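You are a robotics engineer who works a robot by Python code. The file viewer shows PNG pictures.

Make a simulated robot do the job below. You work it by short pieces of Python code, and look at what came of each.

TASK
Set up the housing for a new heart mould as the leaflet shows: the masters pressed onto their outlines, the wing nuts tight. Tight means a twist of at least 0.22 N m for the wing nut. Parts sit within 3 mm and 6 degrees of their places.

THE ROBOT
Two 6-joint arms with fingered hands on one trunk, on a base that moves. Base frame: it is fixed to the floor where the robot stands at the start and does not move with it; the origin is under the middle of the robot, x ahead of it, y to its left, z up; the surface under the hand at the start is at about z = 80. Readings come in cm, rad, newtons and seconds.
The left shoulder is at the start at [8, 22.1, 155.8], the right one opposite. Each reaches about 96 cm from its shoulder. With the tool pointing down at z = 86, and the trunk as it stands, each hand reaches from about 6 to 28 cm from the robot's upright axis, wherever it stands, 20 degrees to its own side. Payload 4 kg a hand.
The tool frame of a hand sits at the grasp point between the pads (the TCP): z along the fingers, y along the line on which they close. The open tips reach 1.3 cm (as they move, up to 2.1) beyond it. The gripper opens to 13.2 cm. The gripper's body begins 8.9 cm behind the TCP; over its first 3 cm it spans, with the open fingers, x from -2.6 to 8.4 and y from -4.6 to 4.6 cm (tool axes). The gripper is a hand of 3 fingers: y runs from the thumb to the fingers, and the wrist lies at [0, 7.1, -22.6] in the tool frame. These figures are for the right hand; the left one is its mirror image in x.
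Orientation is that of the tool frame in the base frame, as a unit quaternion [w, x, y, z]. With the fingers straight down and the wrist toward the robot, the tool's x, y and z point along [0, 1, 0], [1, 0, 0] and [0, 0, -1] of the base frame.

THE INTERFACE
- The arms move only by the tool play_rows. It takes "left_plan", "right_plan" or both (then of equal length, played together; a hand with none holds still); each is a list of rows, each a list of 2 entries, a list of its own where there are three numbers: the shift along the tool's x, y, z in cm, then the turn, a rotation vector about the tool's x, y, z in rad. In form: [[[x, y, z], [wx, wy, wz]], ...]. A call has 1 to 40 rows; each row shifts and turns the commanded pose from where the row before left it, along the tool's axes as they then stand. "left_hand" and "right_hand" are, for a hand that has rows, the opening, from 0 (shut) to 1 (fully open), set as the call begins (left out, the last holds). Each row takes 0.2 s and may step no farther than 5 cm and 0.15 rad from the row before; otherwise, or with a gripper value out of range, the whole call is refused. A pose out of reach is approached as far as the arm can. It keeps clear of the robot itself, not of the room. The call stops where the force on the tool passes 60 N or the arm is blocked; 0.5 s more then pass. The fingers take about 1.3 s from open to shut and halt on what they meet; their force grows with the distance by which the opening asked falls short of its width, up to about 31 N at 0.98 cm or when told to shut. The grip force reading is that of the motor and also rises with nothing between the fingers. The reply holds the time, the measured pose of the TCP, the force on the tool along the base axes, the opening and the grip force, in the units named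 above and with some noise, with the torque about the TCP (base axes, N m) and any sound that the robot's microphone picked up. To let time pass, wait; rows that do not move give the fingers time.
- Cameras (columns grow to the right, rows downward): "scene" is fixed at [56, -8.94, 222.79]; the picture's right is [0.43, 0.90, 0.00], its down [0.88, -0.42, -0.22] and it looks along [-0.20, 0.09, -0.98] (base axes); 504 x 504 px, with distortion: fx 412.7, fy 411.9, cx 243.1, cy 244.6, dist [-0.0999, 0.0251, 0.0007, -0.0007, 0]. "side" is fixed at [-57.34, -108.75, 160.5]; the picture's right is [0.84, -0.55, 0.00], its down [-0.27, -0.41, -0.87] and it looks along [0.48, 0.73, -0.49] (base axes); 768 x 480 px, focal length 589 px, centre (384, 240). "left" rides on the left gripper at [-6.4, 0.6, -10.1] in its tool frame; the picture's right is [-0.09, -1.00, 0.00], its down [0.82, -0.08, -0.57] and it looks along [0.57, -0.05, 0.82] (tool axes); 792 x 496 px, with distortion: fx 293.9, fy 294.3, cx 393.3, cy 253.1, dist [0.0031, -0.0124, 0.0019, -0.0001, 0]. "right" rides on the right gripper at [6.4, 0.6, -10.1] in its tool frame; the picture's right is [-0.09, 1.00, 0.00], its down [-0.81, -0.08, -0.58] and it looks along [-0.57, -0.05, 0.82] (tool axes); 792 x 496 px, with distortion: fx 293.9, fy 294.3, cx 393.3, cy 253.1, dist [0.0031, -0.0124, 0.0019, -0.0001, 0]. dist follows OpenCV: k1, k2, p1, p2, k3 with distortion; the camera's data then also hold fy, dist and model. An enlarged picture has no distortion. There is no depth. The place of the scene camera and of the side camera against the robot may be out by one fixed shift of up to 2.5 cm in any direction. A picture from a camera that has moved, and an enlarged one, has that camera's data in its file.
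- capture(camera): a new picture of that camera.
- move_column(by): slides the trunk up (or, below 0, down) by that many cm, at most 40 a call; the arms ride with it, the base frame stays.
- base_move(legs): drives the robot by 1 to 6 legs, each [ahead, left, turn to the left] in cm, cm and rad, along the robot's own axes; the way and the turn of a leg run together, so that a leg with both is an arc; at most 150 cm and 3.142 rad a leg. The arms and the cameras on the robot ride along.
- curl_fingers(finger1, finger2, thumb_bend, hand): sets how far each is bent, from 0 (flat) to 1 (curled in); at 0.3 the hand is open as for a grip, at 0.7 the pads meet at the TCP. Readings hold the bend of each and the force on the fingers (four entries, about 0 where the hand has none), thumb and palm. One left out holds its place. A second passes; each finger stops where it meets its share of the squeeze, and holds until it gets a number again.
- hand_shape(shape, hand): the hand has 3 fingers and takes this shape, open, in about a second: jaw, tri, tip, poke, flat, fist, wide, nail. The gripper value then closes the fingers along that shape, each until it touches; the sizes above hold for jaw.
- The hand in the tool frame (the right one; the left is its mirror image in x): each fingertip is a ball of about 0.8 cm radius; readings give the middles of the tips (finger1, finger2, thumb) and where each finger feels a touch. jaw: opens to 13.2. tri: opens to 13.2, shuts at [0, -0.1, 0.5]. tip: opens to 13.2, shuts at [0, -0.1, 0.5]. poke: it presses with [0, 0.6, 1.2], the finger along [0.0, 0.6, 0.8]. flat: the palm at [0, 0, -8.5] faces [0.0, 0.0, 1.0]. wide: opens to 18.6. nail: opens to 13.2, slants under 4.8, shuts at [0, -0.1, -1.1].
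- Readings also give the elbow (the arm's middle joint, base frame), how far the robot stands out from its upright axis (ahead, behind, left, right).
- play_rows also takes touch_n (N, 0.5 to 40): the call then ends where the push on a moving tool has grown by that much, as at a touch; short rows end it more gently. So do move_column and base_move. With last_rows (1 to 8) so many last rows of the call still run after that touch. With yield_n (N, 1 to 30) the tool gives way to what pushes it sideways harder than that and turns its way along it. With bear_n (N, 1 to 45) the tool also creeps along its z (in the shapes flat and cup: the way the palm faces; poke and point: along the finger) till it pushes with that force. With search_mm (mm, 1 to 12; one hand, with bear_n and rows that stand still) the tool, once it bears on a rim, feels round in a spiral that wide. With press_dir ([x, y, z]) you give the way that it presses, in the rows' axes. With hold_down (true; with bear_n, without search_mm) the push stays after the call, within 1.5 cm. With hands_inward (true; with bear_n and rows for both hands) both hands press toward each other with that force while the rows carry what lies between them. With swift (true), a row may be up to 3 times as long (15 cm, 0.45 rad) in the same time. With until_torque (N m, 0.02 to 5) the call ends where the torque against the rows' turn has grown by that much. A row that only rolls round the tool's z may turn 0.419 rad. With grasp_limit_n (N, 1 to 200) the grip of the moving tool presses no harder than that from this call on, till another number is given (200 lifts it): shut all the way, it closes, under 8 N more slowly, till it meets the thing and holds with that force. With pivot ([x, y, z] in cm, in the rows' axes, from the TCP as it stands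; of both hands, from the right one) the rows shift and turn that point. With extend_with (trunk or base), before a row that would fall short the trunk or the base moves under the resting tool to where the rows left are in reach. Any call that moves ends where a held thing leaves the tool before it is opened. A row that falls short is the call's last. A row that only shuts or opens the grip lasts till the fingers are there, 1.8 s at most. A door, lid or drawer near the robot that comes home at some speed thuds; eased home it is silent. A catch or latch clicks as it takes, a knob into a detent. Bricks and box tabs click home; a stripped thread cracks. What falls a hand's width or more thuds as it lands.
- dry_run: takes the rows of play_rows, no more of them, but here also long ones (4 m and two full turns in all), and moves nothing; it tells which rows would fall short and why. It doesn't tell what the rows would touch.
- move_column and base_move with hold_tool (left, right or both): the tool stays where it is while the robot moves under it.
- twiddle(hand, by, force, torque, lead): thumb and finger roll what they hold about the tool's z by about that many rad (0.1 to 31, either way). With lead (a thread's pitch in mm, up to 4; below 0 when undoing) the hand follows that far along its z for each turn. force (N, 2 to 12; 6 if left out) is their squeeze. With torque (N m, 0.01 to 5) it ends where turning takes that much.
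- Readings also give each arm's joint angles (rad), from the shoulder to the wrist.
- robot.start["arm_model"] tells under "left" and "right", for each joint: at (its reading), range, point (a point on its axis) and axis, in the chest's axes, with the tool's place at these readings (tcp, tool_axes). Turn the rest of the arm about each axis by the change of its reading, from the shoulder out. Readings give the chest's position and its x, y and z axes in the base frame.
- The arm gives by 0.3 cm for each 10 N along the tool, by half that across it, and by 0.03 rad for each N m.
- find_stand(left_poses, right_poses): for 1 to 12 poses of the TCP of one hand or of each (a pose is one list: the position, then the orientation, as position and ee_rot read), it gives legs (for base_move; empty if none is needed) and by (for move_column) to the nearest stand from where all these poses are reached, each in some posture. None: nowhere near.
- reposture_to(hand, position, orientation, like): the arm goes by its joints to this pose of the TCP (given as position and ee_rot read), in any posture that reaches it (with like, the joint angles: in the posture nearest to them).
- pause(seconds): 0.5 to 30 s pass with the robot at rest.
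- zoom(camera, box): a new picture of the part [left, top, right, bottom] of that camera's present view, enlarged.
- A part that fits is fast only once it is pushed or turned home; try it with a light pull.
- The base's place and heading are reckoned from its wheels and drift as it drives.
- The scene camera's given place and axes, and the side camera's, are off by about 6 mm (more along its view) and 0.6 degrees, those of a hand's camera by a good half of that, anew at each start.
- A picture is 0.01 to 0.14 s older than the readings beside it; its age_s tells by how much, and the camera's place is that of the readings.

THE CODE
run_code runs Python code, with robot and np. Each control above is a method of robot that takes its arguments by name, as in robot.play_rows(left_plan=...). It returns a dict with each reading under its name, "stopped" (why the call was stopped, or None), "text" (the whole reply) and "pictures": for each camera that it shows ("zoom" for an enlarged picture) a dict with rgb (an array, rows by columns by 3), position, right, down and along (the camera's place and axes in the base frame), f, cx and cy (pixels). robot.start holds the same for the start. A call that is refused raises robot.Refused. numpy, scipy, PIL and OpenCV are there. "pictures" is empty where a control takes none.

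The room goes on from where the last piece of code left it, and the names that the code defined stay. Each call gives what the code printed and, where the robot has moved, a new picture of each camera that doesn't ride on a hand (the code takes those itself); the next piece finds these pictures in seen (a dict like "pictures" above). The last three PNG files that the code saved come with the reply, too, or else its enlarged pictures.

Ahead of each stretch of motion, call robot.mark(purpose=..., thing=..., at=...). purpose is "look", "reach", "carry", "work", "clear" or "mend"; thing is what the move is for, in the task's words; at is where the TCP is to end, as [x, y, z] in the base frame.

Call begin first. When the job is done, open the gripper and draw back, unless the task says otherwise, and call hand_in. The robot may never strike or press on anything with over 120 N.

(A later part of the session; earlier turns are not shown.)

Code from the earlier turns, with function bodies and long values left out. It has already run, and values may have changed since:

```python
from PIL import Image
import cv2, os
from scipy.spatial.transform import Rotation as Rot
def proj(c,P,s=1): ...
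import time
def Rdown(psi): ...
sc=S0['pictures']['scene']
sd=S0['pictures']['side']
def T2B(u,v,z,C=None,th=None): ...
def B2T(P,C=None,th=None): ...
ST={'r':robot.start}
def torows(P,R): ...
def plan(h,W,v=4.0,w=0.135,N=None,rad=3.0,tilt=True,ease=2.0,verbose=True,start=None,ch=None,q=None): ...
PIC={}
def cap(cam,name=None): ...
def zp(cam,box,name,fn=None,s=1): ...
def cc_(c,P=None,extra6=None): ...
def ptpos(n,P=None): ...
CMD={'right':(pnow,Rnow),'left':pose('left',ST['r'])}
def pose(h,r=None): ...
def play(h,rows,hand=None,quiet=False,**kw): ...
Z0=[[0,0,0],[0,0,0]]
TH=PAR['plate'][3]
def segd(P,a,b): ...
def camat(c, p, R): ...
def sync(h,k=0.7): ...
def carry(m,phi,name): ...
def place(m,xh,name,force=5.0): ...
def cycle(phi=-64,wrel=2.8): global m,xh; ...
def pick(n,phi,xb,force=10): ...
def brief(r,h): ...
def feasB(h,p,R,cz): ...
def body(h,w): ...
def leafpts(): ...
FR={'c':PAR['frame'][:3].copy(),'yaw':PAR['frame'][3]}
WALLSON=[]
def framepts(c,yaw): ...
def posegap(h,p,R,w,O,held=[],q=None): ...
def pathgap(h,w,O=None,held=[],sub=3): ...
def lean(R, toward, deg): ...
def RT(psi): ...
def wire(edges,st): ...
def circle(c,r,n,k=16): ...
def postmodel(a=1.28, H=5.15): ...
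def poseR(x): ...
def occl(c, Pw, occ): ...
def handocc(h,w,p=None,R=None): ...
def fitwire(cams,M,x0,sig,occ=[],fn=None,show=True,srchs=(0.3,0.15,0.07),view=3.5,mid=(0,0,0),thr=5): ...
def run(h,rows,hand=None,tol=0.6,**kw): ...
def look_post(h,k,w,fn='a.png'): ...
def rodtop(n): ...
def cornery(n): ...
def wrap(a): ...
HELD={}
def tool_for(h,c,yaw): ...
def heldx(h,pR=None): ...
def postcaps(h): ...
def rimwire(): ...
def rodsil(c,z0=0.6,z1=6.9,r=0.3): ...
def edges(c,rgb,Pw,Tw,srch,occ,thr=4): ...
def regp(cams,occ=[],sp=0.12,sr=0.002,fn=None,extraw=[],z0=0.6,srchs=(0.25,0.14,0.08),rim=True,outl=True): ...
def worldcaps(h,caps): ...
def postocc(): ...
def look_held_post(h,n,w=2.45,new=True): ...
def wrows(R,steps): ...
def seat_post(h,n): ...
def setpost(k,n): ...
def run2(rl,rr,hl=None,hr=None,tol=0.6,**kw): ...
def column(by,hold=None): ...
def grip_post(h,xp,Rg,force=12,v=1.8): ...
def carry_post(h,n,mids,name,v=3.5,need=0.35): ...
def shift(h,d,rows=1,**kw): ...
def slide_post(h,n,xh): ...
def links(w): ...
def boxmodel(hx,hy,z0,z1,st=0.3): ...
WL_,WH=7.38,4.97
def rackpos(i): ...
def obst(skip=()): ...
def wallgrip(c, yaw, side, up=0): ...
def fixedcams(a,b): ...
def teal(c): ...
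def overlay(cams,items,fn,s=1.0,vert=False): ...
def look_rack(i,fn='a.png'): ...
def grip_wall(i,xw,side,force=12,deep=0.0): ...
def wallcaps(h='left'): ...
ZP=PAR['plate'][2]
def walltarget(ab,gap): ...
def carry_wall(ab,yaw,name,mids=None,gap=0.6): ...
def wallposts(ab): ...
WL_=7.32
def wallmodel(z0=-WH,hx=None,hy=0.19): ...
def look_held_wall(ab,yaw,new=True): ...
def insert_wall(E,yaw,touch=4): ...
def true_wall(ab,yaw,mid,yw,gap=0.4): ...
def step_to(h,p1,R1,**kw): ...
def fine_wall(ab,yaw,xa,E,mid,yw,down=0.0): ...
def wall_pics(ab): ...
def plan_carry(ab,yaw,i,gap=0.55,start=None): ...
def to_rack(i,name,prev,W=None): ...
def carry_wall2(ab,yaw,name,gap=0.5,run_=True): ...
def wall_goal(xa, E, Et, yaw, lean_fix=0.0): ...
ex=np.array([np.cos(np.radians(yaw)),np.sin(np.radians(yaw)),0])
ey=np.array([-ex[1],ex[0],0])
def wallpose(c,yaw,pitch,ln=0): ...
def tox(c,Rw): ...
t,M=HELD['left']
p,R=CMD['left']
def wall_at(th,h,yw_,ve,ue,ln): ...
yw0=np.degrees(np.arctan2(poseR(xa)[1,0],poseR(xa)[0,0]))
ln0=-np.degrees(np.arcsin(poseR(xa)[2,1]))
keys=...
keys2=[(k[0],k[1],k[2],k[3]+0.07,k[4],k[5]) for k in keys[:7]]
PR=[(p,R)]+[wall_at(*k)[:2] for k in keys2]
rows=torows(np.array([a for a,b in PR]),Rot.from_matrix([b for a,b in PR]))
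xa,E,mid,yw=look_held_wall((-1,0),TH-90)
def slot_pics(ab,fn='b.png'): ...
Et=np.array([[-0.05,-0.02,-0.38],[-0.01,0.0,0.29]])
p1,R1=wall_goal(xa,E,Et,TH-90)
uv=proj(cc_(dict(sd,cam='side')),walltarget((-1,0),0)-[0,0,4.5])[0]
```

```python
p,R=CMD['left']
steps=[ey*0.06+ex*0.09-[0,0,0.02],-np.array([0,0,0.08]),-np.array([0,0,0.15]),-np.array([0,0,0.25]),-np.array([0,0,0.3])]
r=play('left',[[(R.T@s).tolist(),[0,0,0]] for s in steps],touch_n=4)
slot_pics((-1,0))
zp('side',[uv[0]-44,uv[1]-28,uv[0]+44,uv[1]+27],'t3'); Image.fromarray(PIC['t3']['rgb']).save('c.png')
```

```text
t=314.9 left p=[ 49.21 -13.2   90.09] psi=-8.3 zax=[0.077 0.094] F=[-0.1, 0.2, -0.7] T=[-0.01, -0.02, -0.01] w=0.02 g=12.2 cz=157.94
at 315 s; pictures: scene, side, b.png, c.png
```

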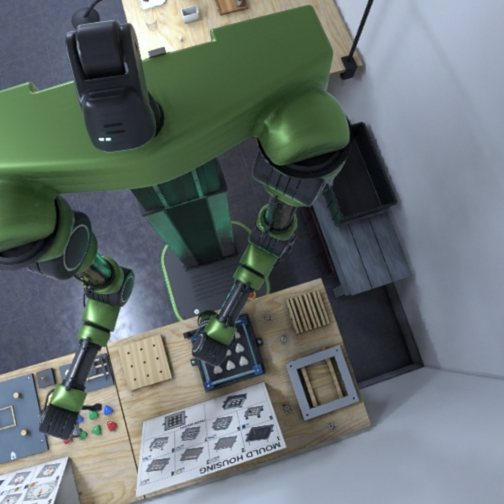

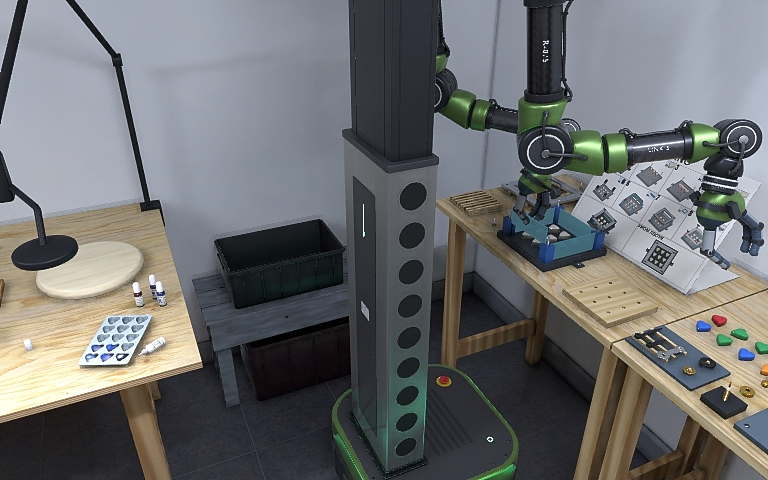

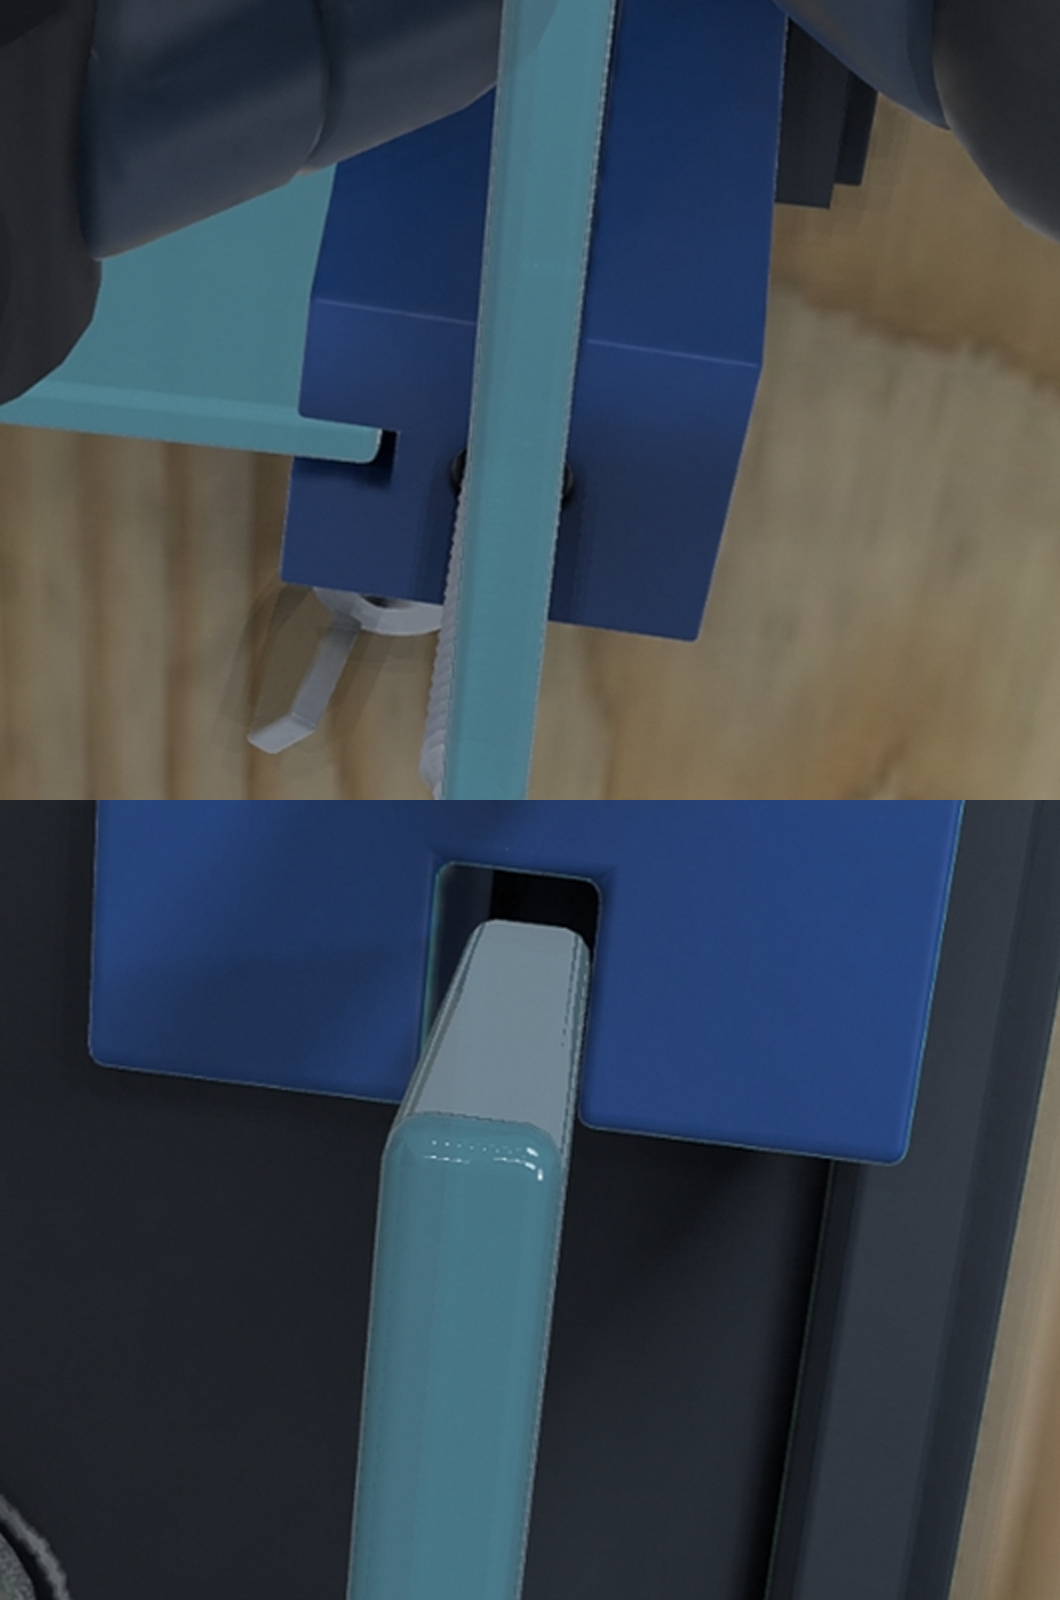

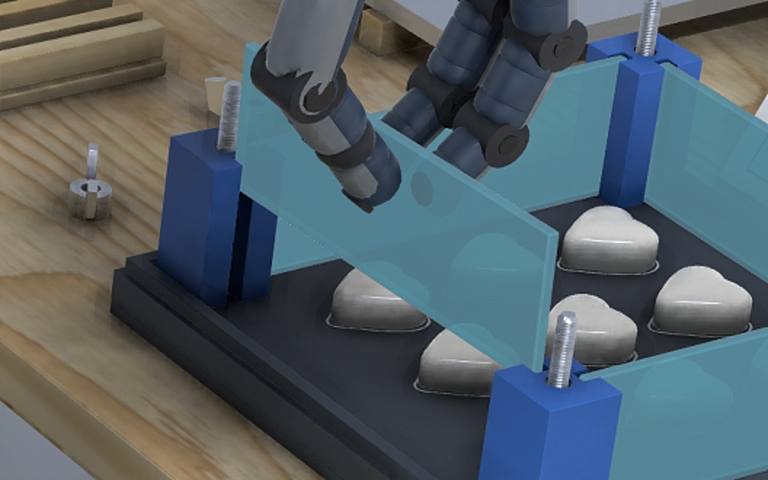

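```python
p,R=CMD['left']
st=[0.3,0.45,0.48,0.48,0.48,0.48,0.48,0.4,0.25,0.15,0.12,0.12,0.1,0.1,0.1]
robot.mark(purpose='carry',thing='fourth wall',at=(p-[0,0,4.15]).round(1).tolist())
r=play('left',[[(R.T@(ex*0.03*s-[0,0,s])).tolist(),[0,0,0]] for s in st],touch_n=5); print(p[2]-CMD['left'][0][2])
zp('side',[uv[0]-44,uv[1]-18,uv[0]+44,uv[1]+37],'t3'); Image.fromarray(PIC['t3']['rgb']).save('c.png'); Image.fromarray(cap('left')['rgb']).save('a.png')
```

```text
t=318.4 left p=[ 49.19 -13.33  85.81] psi=-8.3 zax=[0.083 0.093] F=[0.3, 0.7, 0.9] T=[0.04, 0.01, 0.01] w=0.03 g=12.2 cz=157.94
    ["stopped in row 15 (left hand): the force on the tool changed by as much as was asked; the commanded pose now lies on the row's line, as far along as the tool got"]
4.209112636423072
at 318 s; pictures: scene, side, c.png, a.png
```

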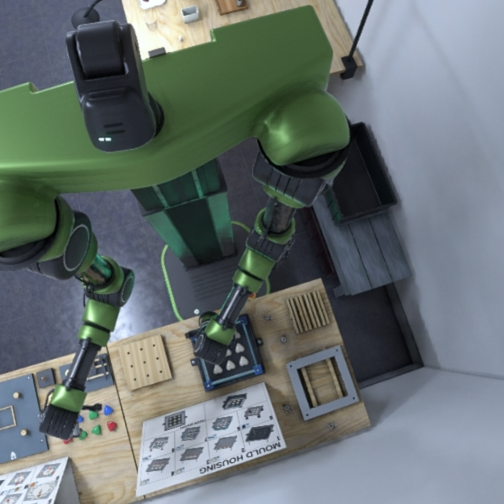

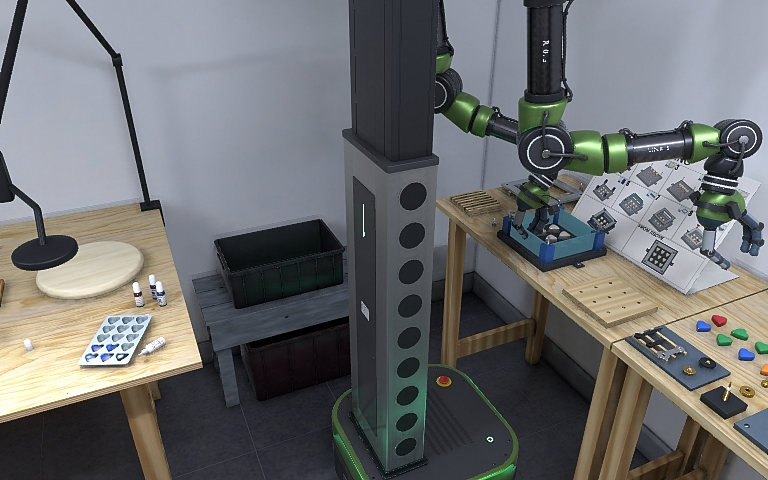

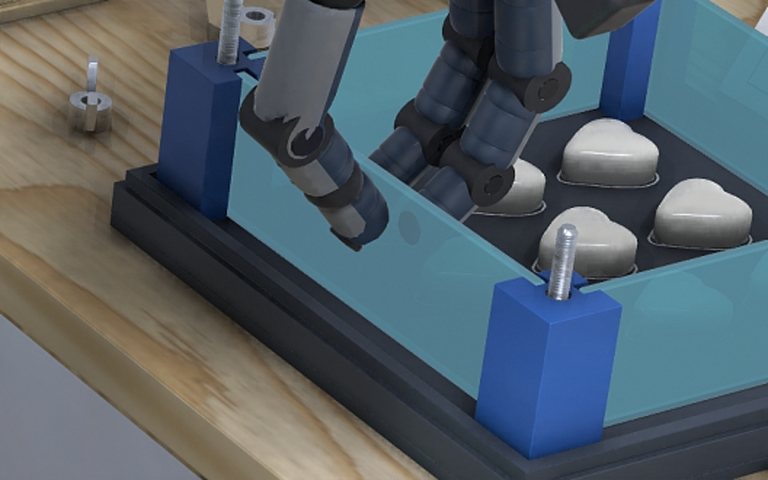

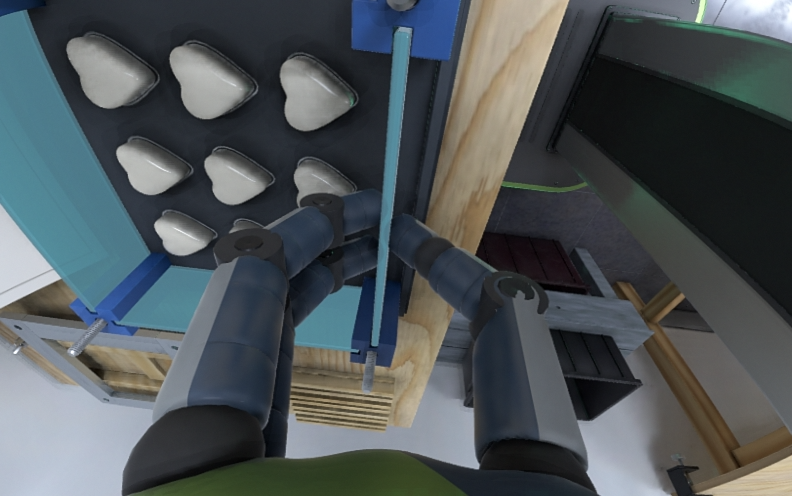

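```python
WALLSON.append((-1,0))
print(FR)
def framegrip(h,c,yaw,off=1.8,ln=6,up=0,dy=0.0):
    # c: centre of the frame's top face
    s=1 if h=='left' else -1; Rf=poseR([0,0,0,yaw,0,0]); R=lean(Rdown(yaw+90*s),180+yaw-TH,ln)
    return np.array(c)+Rf@[off,s*8.05,-0.38+up]+R[:,1]*(0.055+dy)-R[:,2]*0.45,R
cF=np.r_[FR['c'][:2],82.18]
for ln in(0,6,10):
  for cz in(146,149,152,155):
    print(ln,cz,[[feasB(h,*framegrip(h,c,y,ln=ln),cz) for c,y in((cF,FR['yaw']),(T2B(5,20,91),TH),(T2B(0,0,90.5),TH))] for h in('left','right')])
```

```text
{'c': array([80.189,  9.627, 82.178]), 'yaw': np.float64(-7.868350990681807)}
0 146 [['rel71:0.34/j4/e1.00', 'rel73:0.05/j4/e1.85', 'rel107:0.43/j4/e1.98'], ['rel-122:0.41/j2/e0.44', 'rel-125:0.62/j4/e1.68', 'rel-98:0.34/j4/e2.01']]
0 149 [['rel71:0.43/j4/e0.84', 'rel73:0.11/j4/e1.77', 'rel107:0.50/j4/e1.90'], ['rel-122:far', 'rel-125:0.69/j4/e1.60', 'rel-98:0.41/j4/e1.93']]
0 152 [['rel71:0.54/j4/e0.63', 'rel73:0.18/j4/e1.69', 'rel107:0.57/j4/e1.81'], ['rel-122:far', 'rel-125:0.76/j4/e1.51', 'rel-98:0.48/j4/e1.85']]
0 155 [['rel71:far', 'rel73:0.25/j4/e1.59', 'rel107:0.63/j4/e1.72'], ['rel-122:far', 'rel-125:0.84/j4/e1.41', 'rel-98:0.55/j4/e1.75']]
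6 146 [['rel70:0.37/j4/e1.11', 'rel72:0.12/j4/e1.91', 'rel108:0.53/j4/e2.03'], ['rel-123:0.65/j2/e0.69', 'rel-127:0.69/j4/e1.74', 'rel-99:0.44/j4/e2.07']]
6 149 [['rel70:0.45/j4/e0.98', 'rel72:0.18/j4/e1.83', 'rel108:0.60/j4/e1.95'], ['rel-123:0.34/j2/e0.37', 'rel-127:0.77/j4/e1.66', 'rel-99:0.51/j4/e1.98']]
6 152 [['rel70:0.55/j4/e0.81', 'rel72:0.25/j4/e1.75', 'rel108:0.67/j4/e1.86'], ['rel-123:far', 'rel-127:0.84/j4/e1.57', 'rel-99:0.58/j4/e1.90']]
6 155 [['rel70:0.52/j2/e0.56', 'rel72:0.31/j4/e1.65', 'rel108:0.74/j4/e1.77'], ['rel-123:far', 'rel-127:0.92/j4/e1.47', 'rel-99:0.64/j4/e1.80']]
10 146 [['rel69:0.40/j4/e1.17', 'rel71:0.16/j4/e1.94', 'rel109:0.51/j2/e2.06'], ['rel-124:0.75/j2/e0.79', 'rel-128:0.75/j4/e1.77', 'rel-100:0.47/j2/e2.10']]
10 149 [['rel69:0.48/j4/e1.05', 'rel71:0.23/j4/e1.86', 'rel109:0.59/j2/e1.98'], ['rel-124:0.53/j2/e0.57', 'rel-128:0.83/j4/e1.69', 'rel-100:0.55/j2/e2.01']]
10 152 [['rel69:0.57/j4/e0.89', 'rel71:0.29/j4/e1.78', 'rel109:0.68/j2/e1.89'], ['rel-124:far', 'rel-128:0.90/j4/e1.60', 'rel-100:0.64/j2/e1.92']]
10 155 [['rel69:0.65/j2/e0.68', 'rel71:0.36/j4/e1.69', 'rel109:0.77/j2/e1.79'], ['rel-124:far', 'rel-128:0.98/j5/e1.51', 'rel-100:0.72/j4/e1.83']]
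at 318 s; pictures: none, as the robot has not moved
```

```python
def capsd(A,B):
    best=(99,)
    for i,(a,b,r) in enumerate(A):
        Q=a+np.linspace(0,1,15)[:,None]*(b-a)
        for j,(c,d,s) in enumerate(B):
            g=segd(Q,c,d).min()-r-s
            if g<best[0]: best=(round(g,2),i,j)
    return best
def wb(h,p,R,w): return [(p+R@a,p+R@b,r) for a,b,r in body(h,w)]
for w in(2.8,3.7,4.2):
    print(w,capsd(wb('left',*framegrip('left',cF,FR['yaw']),w),wb('right',*framegrip('right',cF,FR['yaw']),w)))
for h in('left','right'): print(h,{k:round(v,1) for k,v in posegap(h,*framegrip(h,cF,FR['yaw']),3.8,obst(('frame',))).items() if v<8})
def rowto(h,p1,R1,start=None):
    p,R=start or CMD[h]; return [(R.T@(p1-p)).tolist(),Rot.from_matrix(R.T@R1).as_rotvec().tolist()]
pl,Rl=framegrip('left',T2B(0,0,96),TH); pr,Rr=framegrip('right',T2B(0,0,96),TH)
pL,RL=CMD['left']; pR_,RR=CMD['right']
print(robot.dry_run(left_plan=[rowto('left',pL+[0,0,5],RL),rowto('left',pl,Rl,(pL+[0,0,5],RL)),Z0],right_plan=[Z0,rowto('right',pr+[0,-15,0],Rr),rowto('right',pr,Rr,(pr+[0,-15,0],Rr))])['text'])
uv=proj(cc_(dict(sd,cam='side')),cF)[0]; zp('side',[uv[0]-44,uv[1]-28,uv[0]+44,uv[1]+27],'t3'); Image.fromarray(PIC['t3']['rgb']).save('c.png')
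uv=proj(cc_(dict(sc,cam='scene')),cF)[0]; zp('scene',[uv[0]-48,uv[1]-48,uv[0]+48,uv[1]+48],'t4'); Image.fromarray(PIC['t4']['rgb']).resize((1008,1008),Image.BICUBIC).save('b.png')
```

```text
2.8 (np.float64(4.04), 7, 7)
3.7 (np.float64(3.41), 7, 7)
4.2 (np.float64(3.06), 7, 7)
left {}
right {'leaf': np.float64(1.1)}
right hand would fall short: row 2 (row 2: joint 5 at its end (1 is at the shoulder); short by 19.2 cm and 1.187 rad; the last pose is in reach with the trunk moved by -15.0 cm; with extend_with the robot looks for a place from which the rows are in reach)
left fingertips at the last pose, as now bent (base frame): [[61.8, -6.1, 95.7], [59.4, -5.7, 95.6], [60.3, -7.5, 95.7]]
right fingertips at the last pose, as now bent (base frame): [[58.8, -25.6, 95.6], [56.5, -25.3, 95.4], [58.5, -19.9, 95.6]]
at 318 s; pictures: scene, side, c.png, b.png
```

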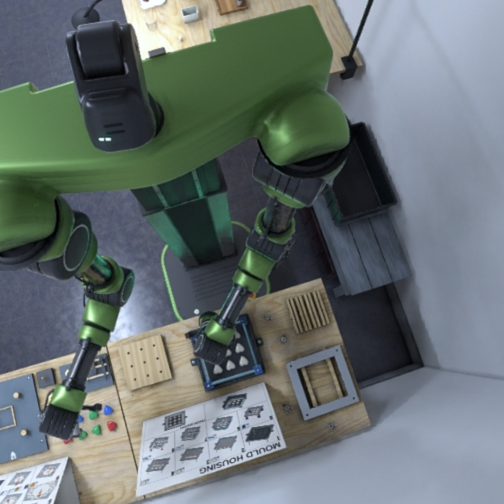

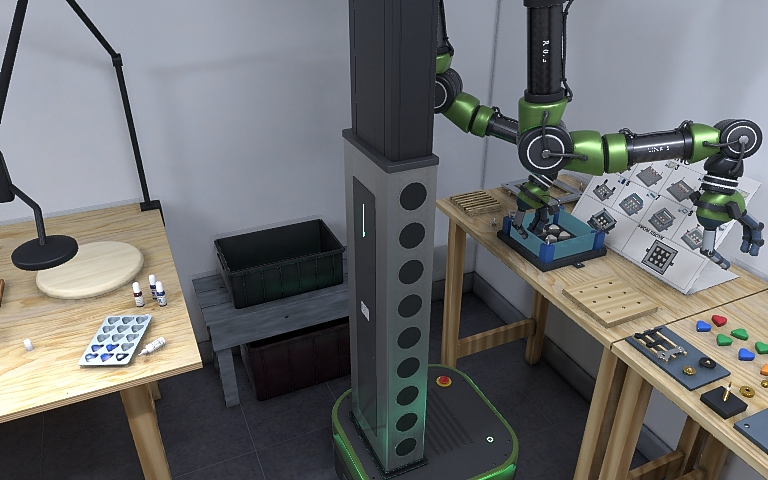

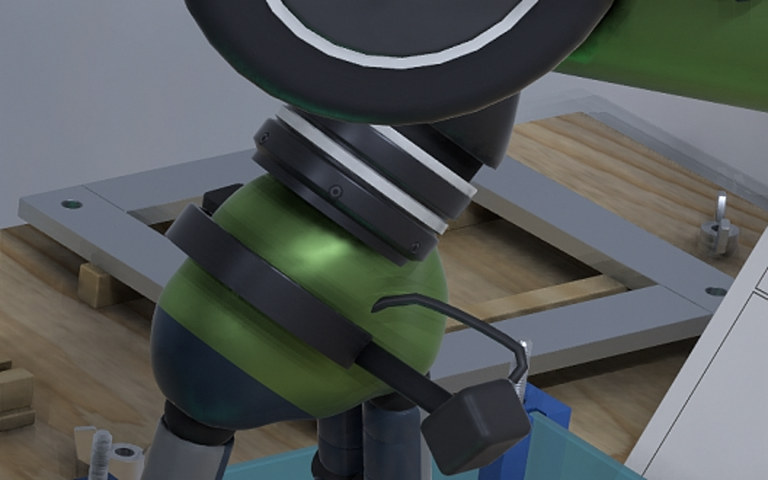

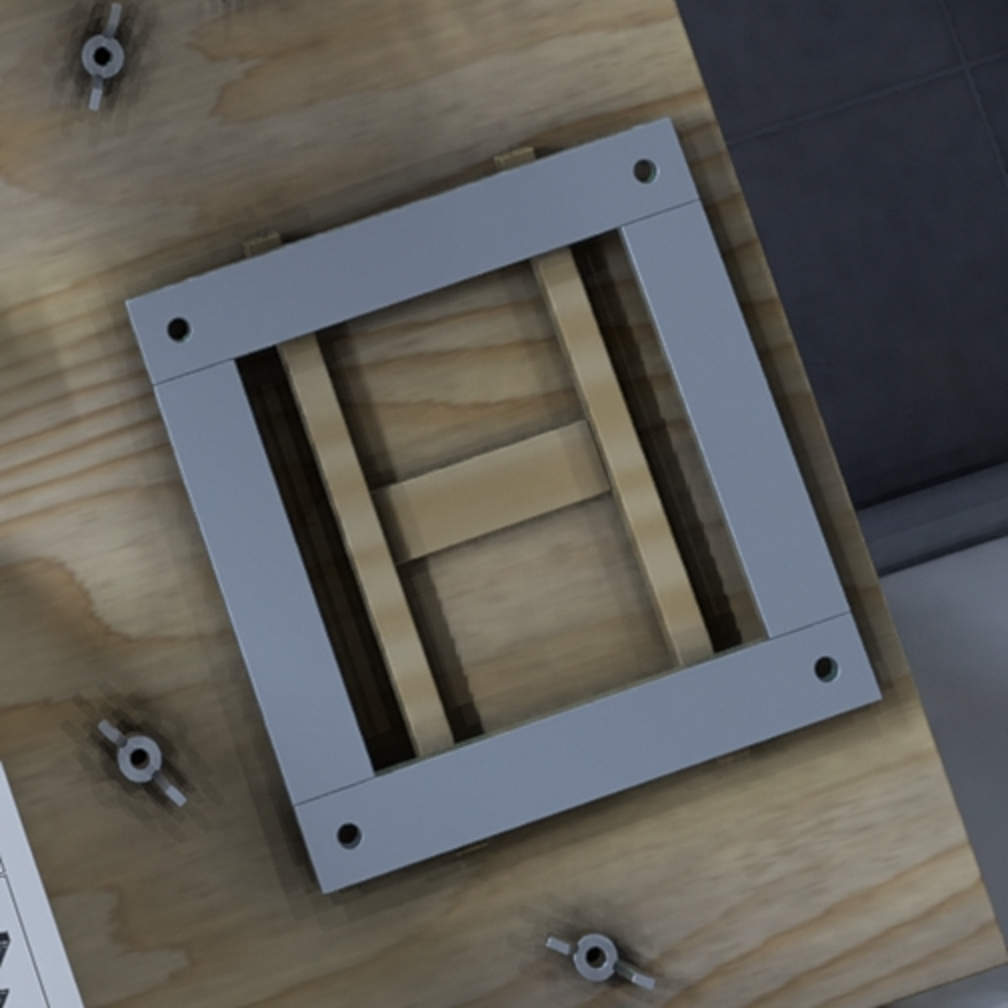

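```python
NUT={1:(-7.1,16.7),2:(1.7,19.6),3:(22.7,13.4),4:(32.7,25.5)}; NUTSIN=[1,2,3,4]
_obst=obst
def obst(skip=()):
    O=_obst(skip)
    if NUTSIN and 'nuts' not in skip: O['nuts']=np.vstack([[T2B(NUT[k][0]+r*np.cos(a),NUT[k][1]+r*np.sin(a),z) for a in np.arange(0,6.28,0.5) for r,z in((1.85,81.95),(1.0,81.3))] for k in NUTSIN])
    return O
FLN=6; DZ=9.6
pr,Rr=framegrip('right',cF,FR['yaw'],ln=FLN); O=obst()
print([(i,round((segd((O['leaf']-pr)@Rr,a,b)-r).min(),1)) for i,(a,b,r) in enumerate(body('right',3.8))])
print({k:round(v,1) for k,v in posegap('right',pr,Rr,3.8,O).items() if v<8})
pl,Rl=framegrip('left',cF,FR['yaw'],ln=FLN,up=2.4+DZ); pr,Rr=framegrip('right',cF,FR['yaw'],ln=FLN,up=2.4+DZ)
pL,RL=CMD['left']
WLf=[(pL+[0,0,4.5],RL,2.5),(T2B(-3,12,93),lean(RT(50),150,10),6),(T2B(12,32,94.3),lean(RT(88),170,7),6),(pl,Rl)]
WRt=[(T2B(1,-27,98),lean(RT(-62),190,20),8),(T2B(1,-3,95.5),lean(RT(-88),180,8),8),(T2B(10,18,94.5),Rr,6),(pr,Rr)]
N=26
rl=plan('left',WLf,N=N-2,start=(pL+[0,0,1.3],RL),ease=1.5); rr=plan('right',WRt,N=N,start=CMD['right'])
print(pathgap('left',3.8)); print(pathgap('right',3.8))
rl=wrows(RL,[-0.4,-0.9])+rl
Pl,Rl_,_=ST['path_left']; Pr,Rr_,_=ST['path_right']
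print([capsd(wb('left',Pl[max(0,i-2)],Rl_[max(0,i-2)].as_matrix(),3.8),wb('right',Pr[i],Rr_[i].as_matrix(),3.8))[0] for i in range(0,N+1,2)])
print(max(np.linalg.norm(x[0]) for x in rl+rr),max(np.linalg.norm(x[1]) for x in rl+rr))
print(robot.dry_run(left_plan=rl,right_plan=rr)['text'])
```

```text
[(0, np.float64(5.2)), (1, np.float64(4.7)), (2, np.float64(4.6)), (3, np.float64(5.1)), (4, np.float64(3.7)), (5, np.float64(3.6)), (6, np.float64(11.6)), (7, np.float64(12.7)), (8, np.float64(10.9)), (9, np.float64(5.1)), (10, np.float64(8.4)), (11, np.float64(7.0)), (12, np.float64(3.7)), (13, np.float64(1.1))]
{'leaf': np.float64(1.1), 'frame': np.float64(0.5), 'nuts': np.float64(0.2)}
left rows 24 tilt 0.0 margins [1.06 0.9  0.79 2.17 0.07 1.83] ikerr 0.0 maxdq 0.11
right rows 26 tilt 9.7 margins [1.21 0.82 0.6  2.17 0.1  0.97] ikerr 0.01 maxdq 0.19
{'rods': (2.29, 8.0), 'hearts': (3.11, 0.0), 'walls': (1.52, 0.0)}
{'leaf': (3.83, 26.0)}
[np.float64(25.62), np.float64(22.59), np.float64(20.78), np.float64(22.29), np.float64(21.38), np.float64(19.23), np.float64(16.58), np.float64(14.12), np.float64(10.67), np.float64(7.94), np.float64(5.81), np.float64(4.01), np.float64(3.1), np.float64(3.34)]
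3.4065333782731817 0.11497052247189074
every row is in reach
left fingertips at the last pose, as now bent (base frame): [[84.4, 18.2, 93.9], [82.0, 18.5, 93.8], [83.0, 16.7, 93.9]]
right fingertips at the last pose, as now bent (base frame): [[81.8, -1.4, 93.8], [79.4, -1.1, 93.6], [81.4, 4.3, 93.8]]
at 318 s; pictures: scene, side
```

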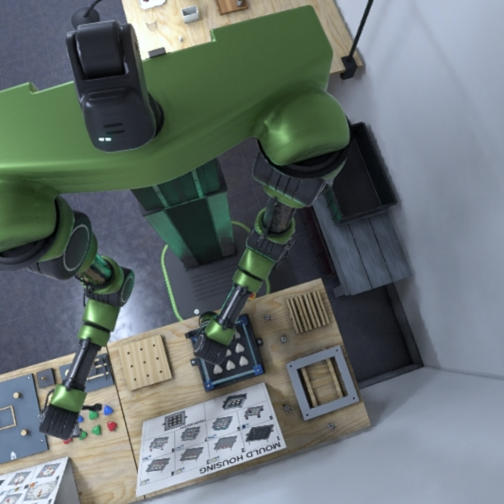

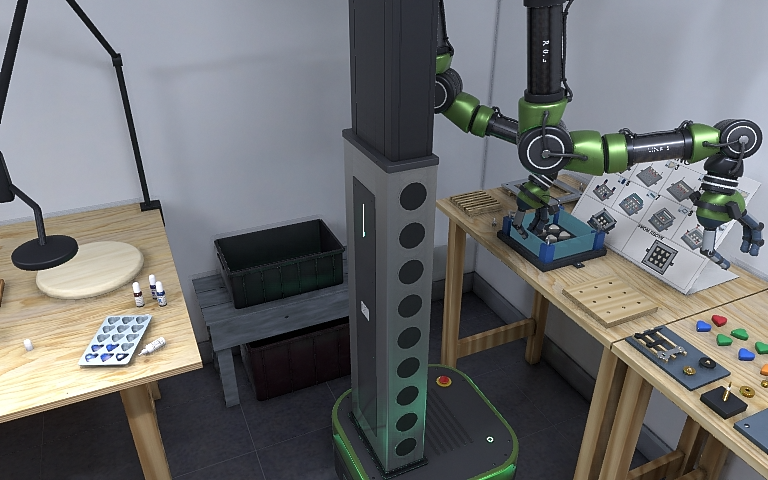

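```python
robot.mark(purpose='clear',thing='fourth wall',at=(pL+[0,0,3]).round(1).tolist())
play('left',[Z0],hand=1.0/13.2)
robot.mark(purpose='reach',thing='top frame',at=(pl-[0,0,2.4+DZ]).round(1).tolist())
run2(rl,rr,hl=3.8/13.2,hr=3.8/13.2)
print(ST['r']['chest position'], {k:round(v,1) for k,v in posegap('right',pose('right')[0]-[0,0,DZ],Rr,3.8,obst()).items() if v<8})
column(-DZ)
ims=[]
for h in('left','right'):
    PIC['f'+h]=camat(dict(cap(h),cam=h),*CMD[h]); ims.append(PIC['f'+h]['rgb'])
Image.fromarray(np.vstack(ims)).save('a.png')
uv=proj(cc_(dict(sc,cam='scene')),T2B(0,0,86))[0]; PIC['top4']=zp('scene',[uv[0]-44,uv[1]-44,uv[0]+44,uv[1]+44],'t4'); Image.fromarray(PIC['t4']['rgb']).resize((1008,1008),Image.BICUBIC).save('b.png')
```

```text
t=319.4 left p=[ 49.15 -13.38  85.76] psi=-8.3 zax=[0.083 0.09 ] F=[-0.4, 0.7, 0.9] T=[0.0, -0.03, 0.02] w=0.89 g=0.0 cz=157.94
t=325.9 left p=[82.98 17.45 94.36] psi=82.2 zax=[ 0.101 -0.015] F=[0.5, -0.1, 0.8] T=[0.0, 0.03, 0.04] w=3.72 g=0.1 cz=158.07
t=325.9 right p=[80.9   1.35 94.29] psi=-97.9 zax=[ 0.105 -0.017] F=[0.5, -0.1, -0.6] T=[-0.01, 0.01, 0.02] w=3.84 g=0.1 cz=158.07
[22.34, -6.66, 158.07] {'leaf': np.float64(2.2), 'frame': np.float64(1.5), 'nuts': np.float64(2.1)}
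t=327.8 left p=[83.   17.44 84.83] psi=82.2 zax=[ 0.101 -0.015] F=[0.0, 0.5, -0.8] T=[0.02, 0.0, -0.02] w=3.72 g=0.1 cz=148.45
t=327.8 right p=[80.89  1.36 84.76] psi=-97.9 zax=[ 0.105 -0.017] F=[0.1, 0.2, 0.7] T=[-0.03, 0.05, -0.01] w=3.84 g=0.2 cz=148.45
at 328 s; pictures: scene, side, a.png, b.png
```

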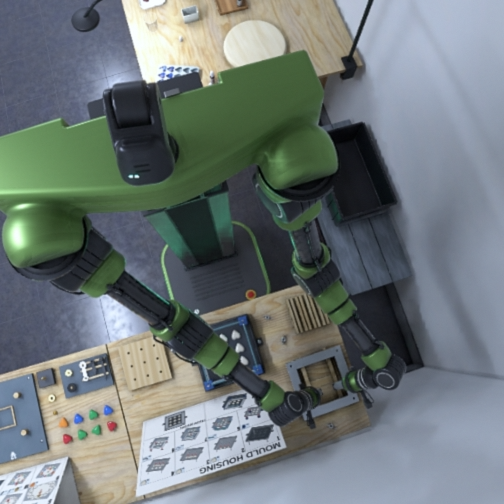

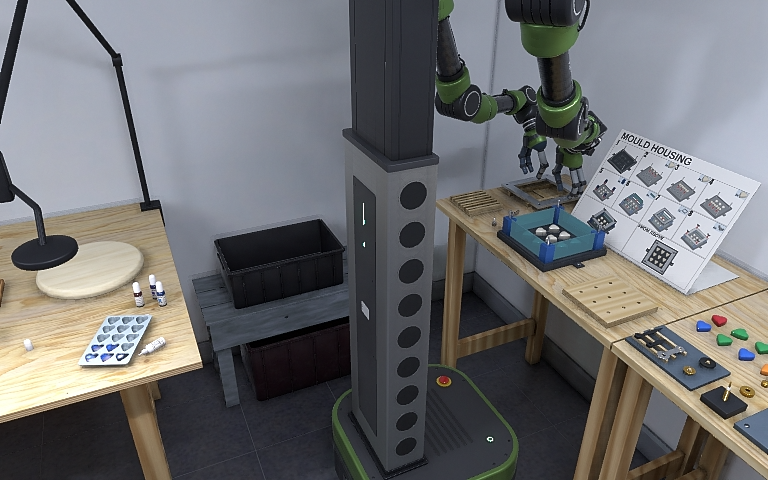

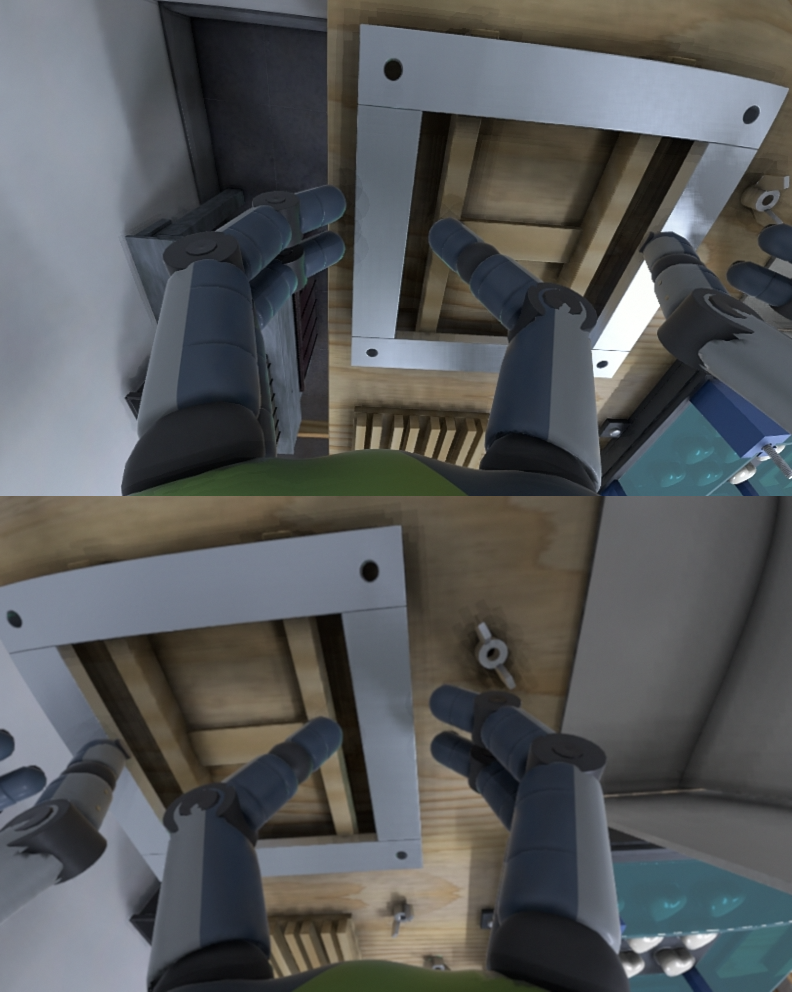

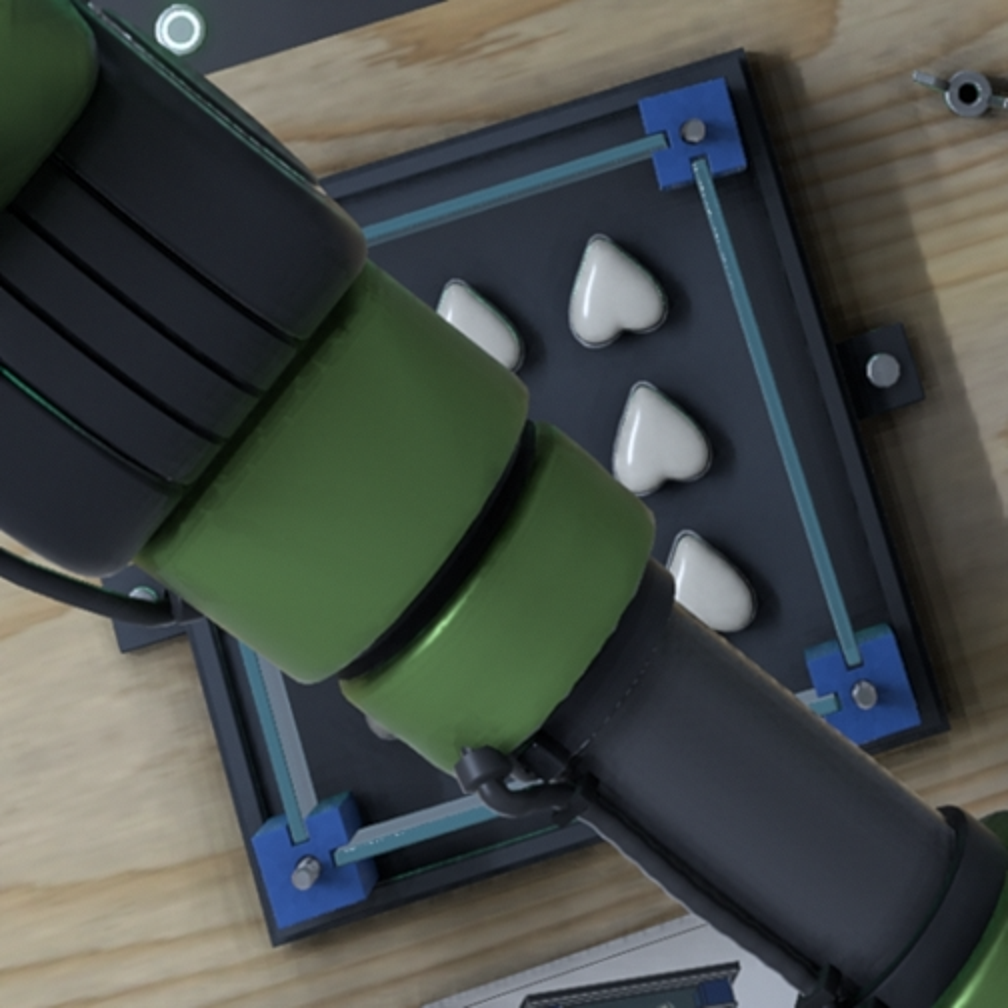

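```python
uv=proj(cc_(dict(sd,cam='side')),T2B(0,0,84))[0]; zp('side',[uv[0]-64,uv[1]-40,uv[0]+64,uv[1]+40],'t3'); Image.fromarray(PIC['t3']['rgb']).resize((1229,768),Image.BICUBIC).save('c.png')
```

```text
at 328 s; pictures: c.png
```

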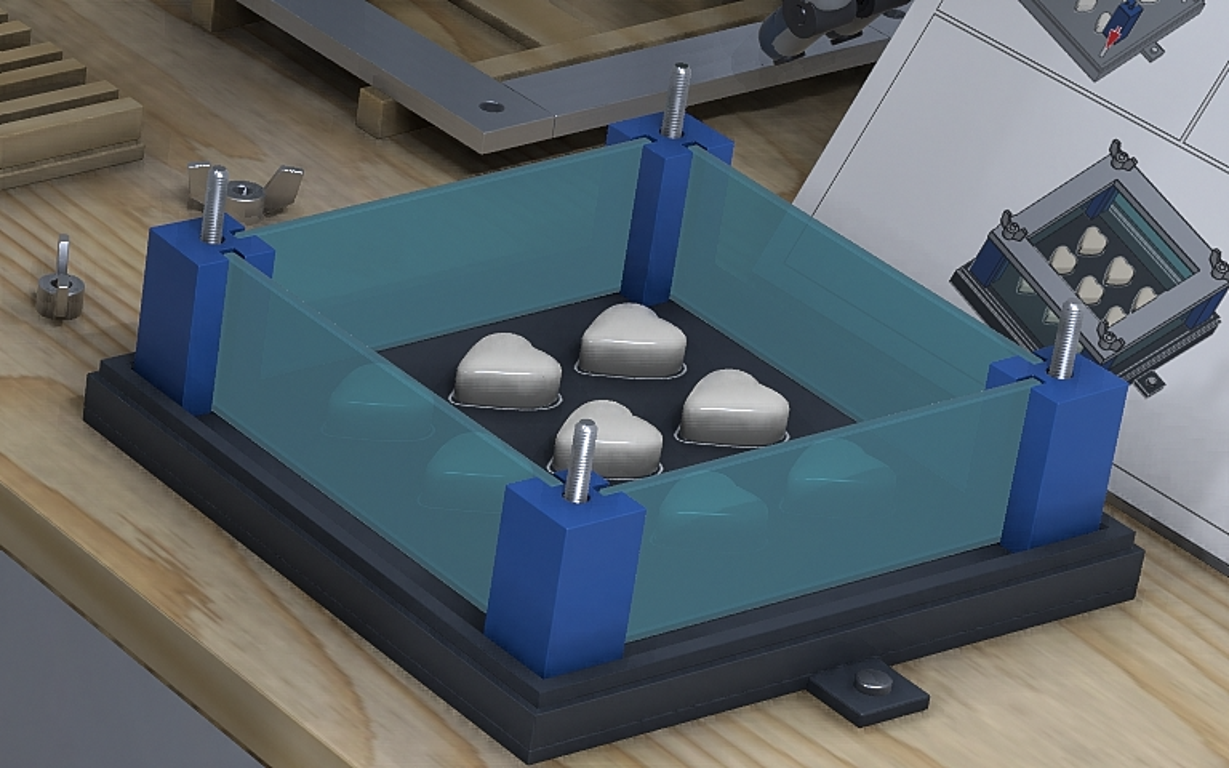

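```python
def framemodel(ho=9.55,hi=6.55,rh=0.38,th=0.8,hole=8.2,bottom=True):
    E=[e for e in boxmodel(ho,ho,-th,0) if bottom or e[0][2]==0==e[1][2]]
    for s in(1,-1):
        E+=[((-hi,s*hi,0),(hi,s*hi,0),(0,0,1),(0,0,1)),((s*hi,-hi,0),(s*hi,hi,0),(0,0,1),(0,0,1))]
        E+=[((s*hi,-ho,0),(s*hi,-hi,0),(0,0,1),(0,0,1)),((s*hi,ho,0),(s*hi,hi,0),(0,0,1),(0,0,1))]
    Hs=sum([circle((a*hole,b*hole,0),rh,(0,0,1),20) for a in(1,-1) for b in(1,-1)],[])
    return [np.vstack(x) for x in zip(wire(E,0.3),wire(Hs,0.3))]
FRM=framemodel(bottom=False)
def bothocc(w): return handocc('left',w)+handocc('right',w)+[(CMD[h][0]+CMD[h][1]@a,CMD[h][0]+CMD[h][1]@b,r) for h in('left','right') for a,b,r in body(h,w)[9:10]]
XF={}; cams={}
for h in('left','right'):
    bx=[[330,10,560,154],[562,40,792,184],[330,230,640,424]] if h=='left' else [[230,10,460,154],[0,40,230,184],[130,220,440,414]]
    cams[h]=[camat(zp(h,b,f'{h}{k}'),*CMD[h]) for k,b in enumerate(bx)]
    XF[h]=fitwire(cams[h],FRM,np.r_[cF,FR['yaw'],0,0],[.4,.4,.4,2,.01,.01],occ=bothocc(3.8),srchs=(0.4,0.25,0.15,0.08,0.06))
    overlay(cams[h],[(FRM,XF[h])],{'left':'a.png','right':'b.png'}[h])
```

```text
wire [80.156  9.847 82.014 -7.643  0.001 -0.003] n [71, 74, 127] med 0.25
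wire [80.222  9.787 82.022 -7.772  0.007  0.037] n [70, 59, 114] med 0.35
at 328 s; pictures: a.png, b.png
```

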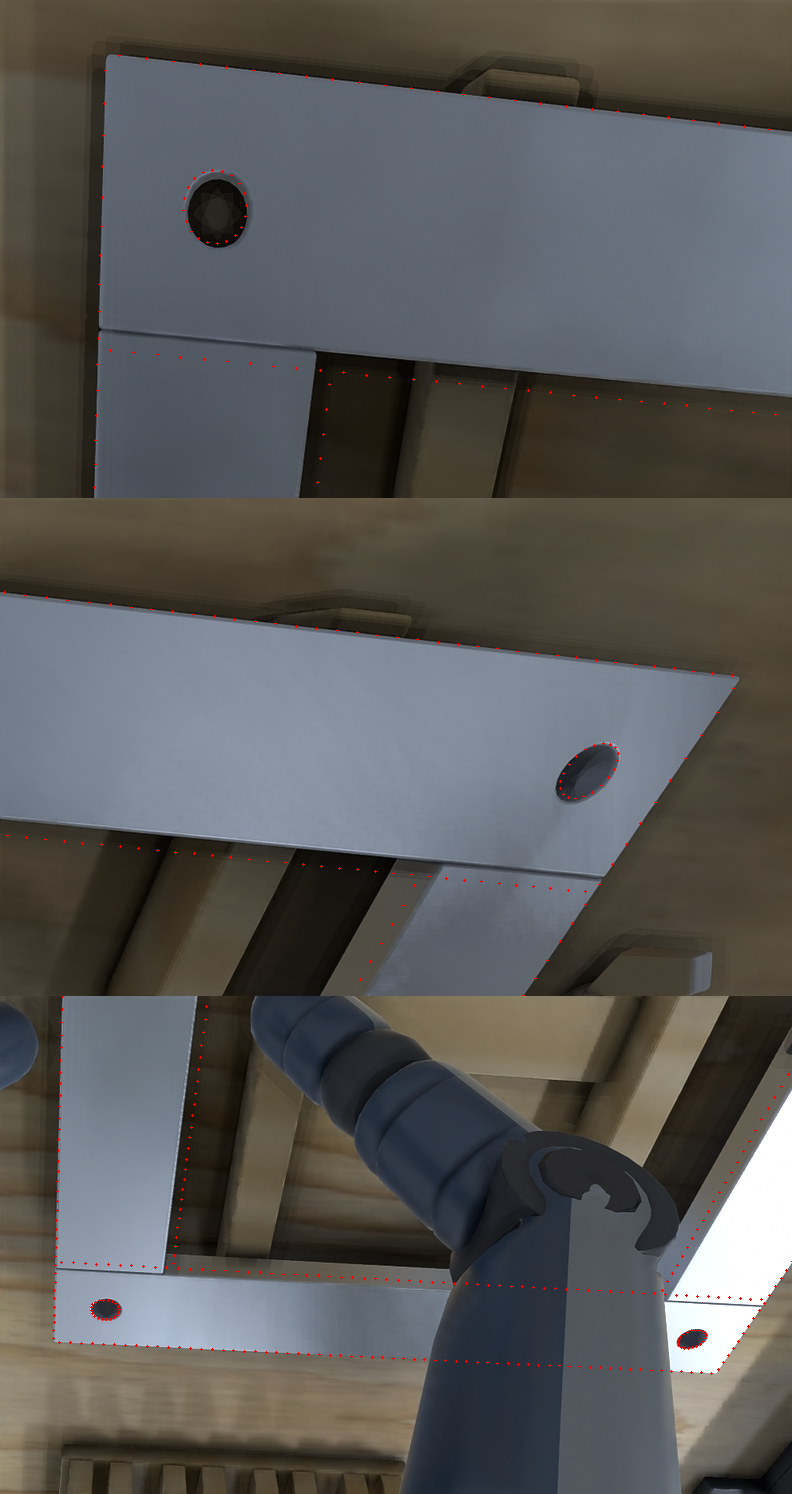

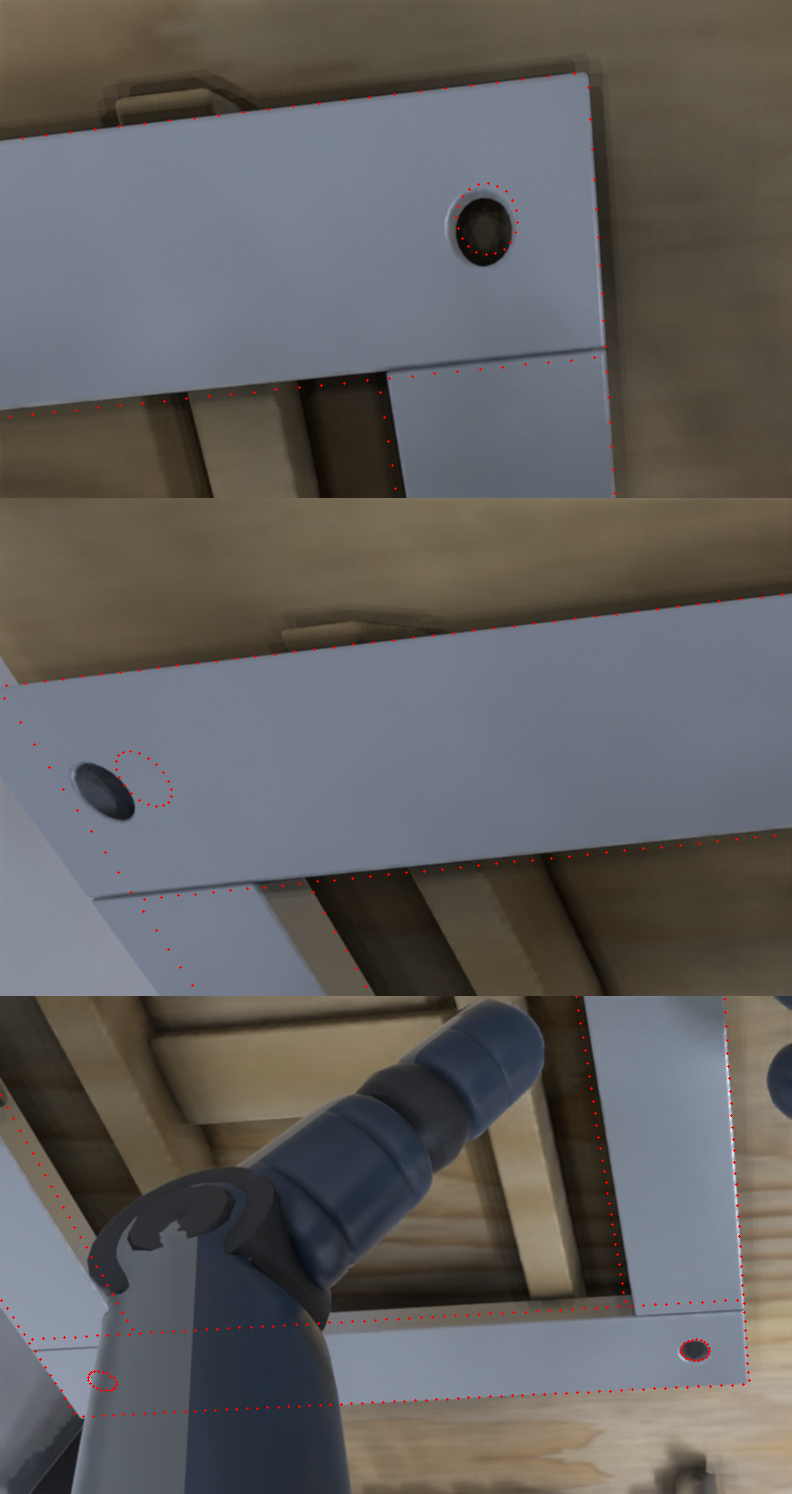

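```python
FRM=framemodel(9.6,6.8,0.41,bottom=False)
x0=XF['left'].copy()
for h in('left','right'):
    XF[h]=fitwire(cams[h],FRM,np.r_[x0[:4],0,0],[.4,.4,.4,2,.01,.01],occ=bothocc(3.8),srchs=(0.25,0.15,0.08,0.06))
    overlay(cams[h],[(FRM,XF[h])],{'left':'a.png','right':'b.png'}[h])
    print(h,CMD[h][0],ST['r'][h+'_fingertips'] if h+'_fingertips' in ST['r'] else [k for k in ST['r'] if 'tip' in k])
```

```text
wire [80.117  9.812 81.944 -7.652  0.001 -0.002] n [99, 112, 208] med 0.42
left [83.006 17.429 84.75 ] [[-1.21, 2.72, 0.49], [1.19, 2.65, 0.61], [-0.03, -2.9, 0.36]]
wire [80.089  9.857 82.236 -7.762  0.004 -0.   ] n [87, 111, 196] med 0.29
right [80.832  1.344 84.722] [[1.09, 2.68, 0.49], [-1.17, 2.82, 0.46], [0.01, -2.86, 0.4]]
at 328 s; pictures: a.png, b.png
```

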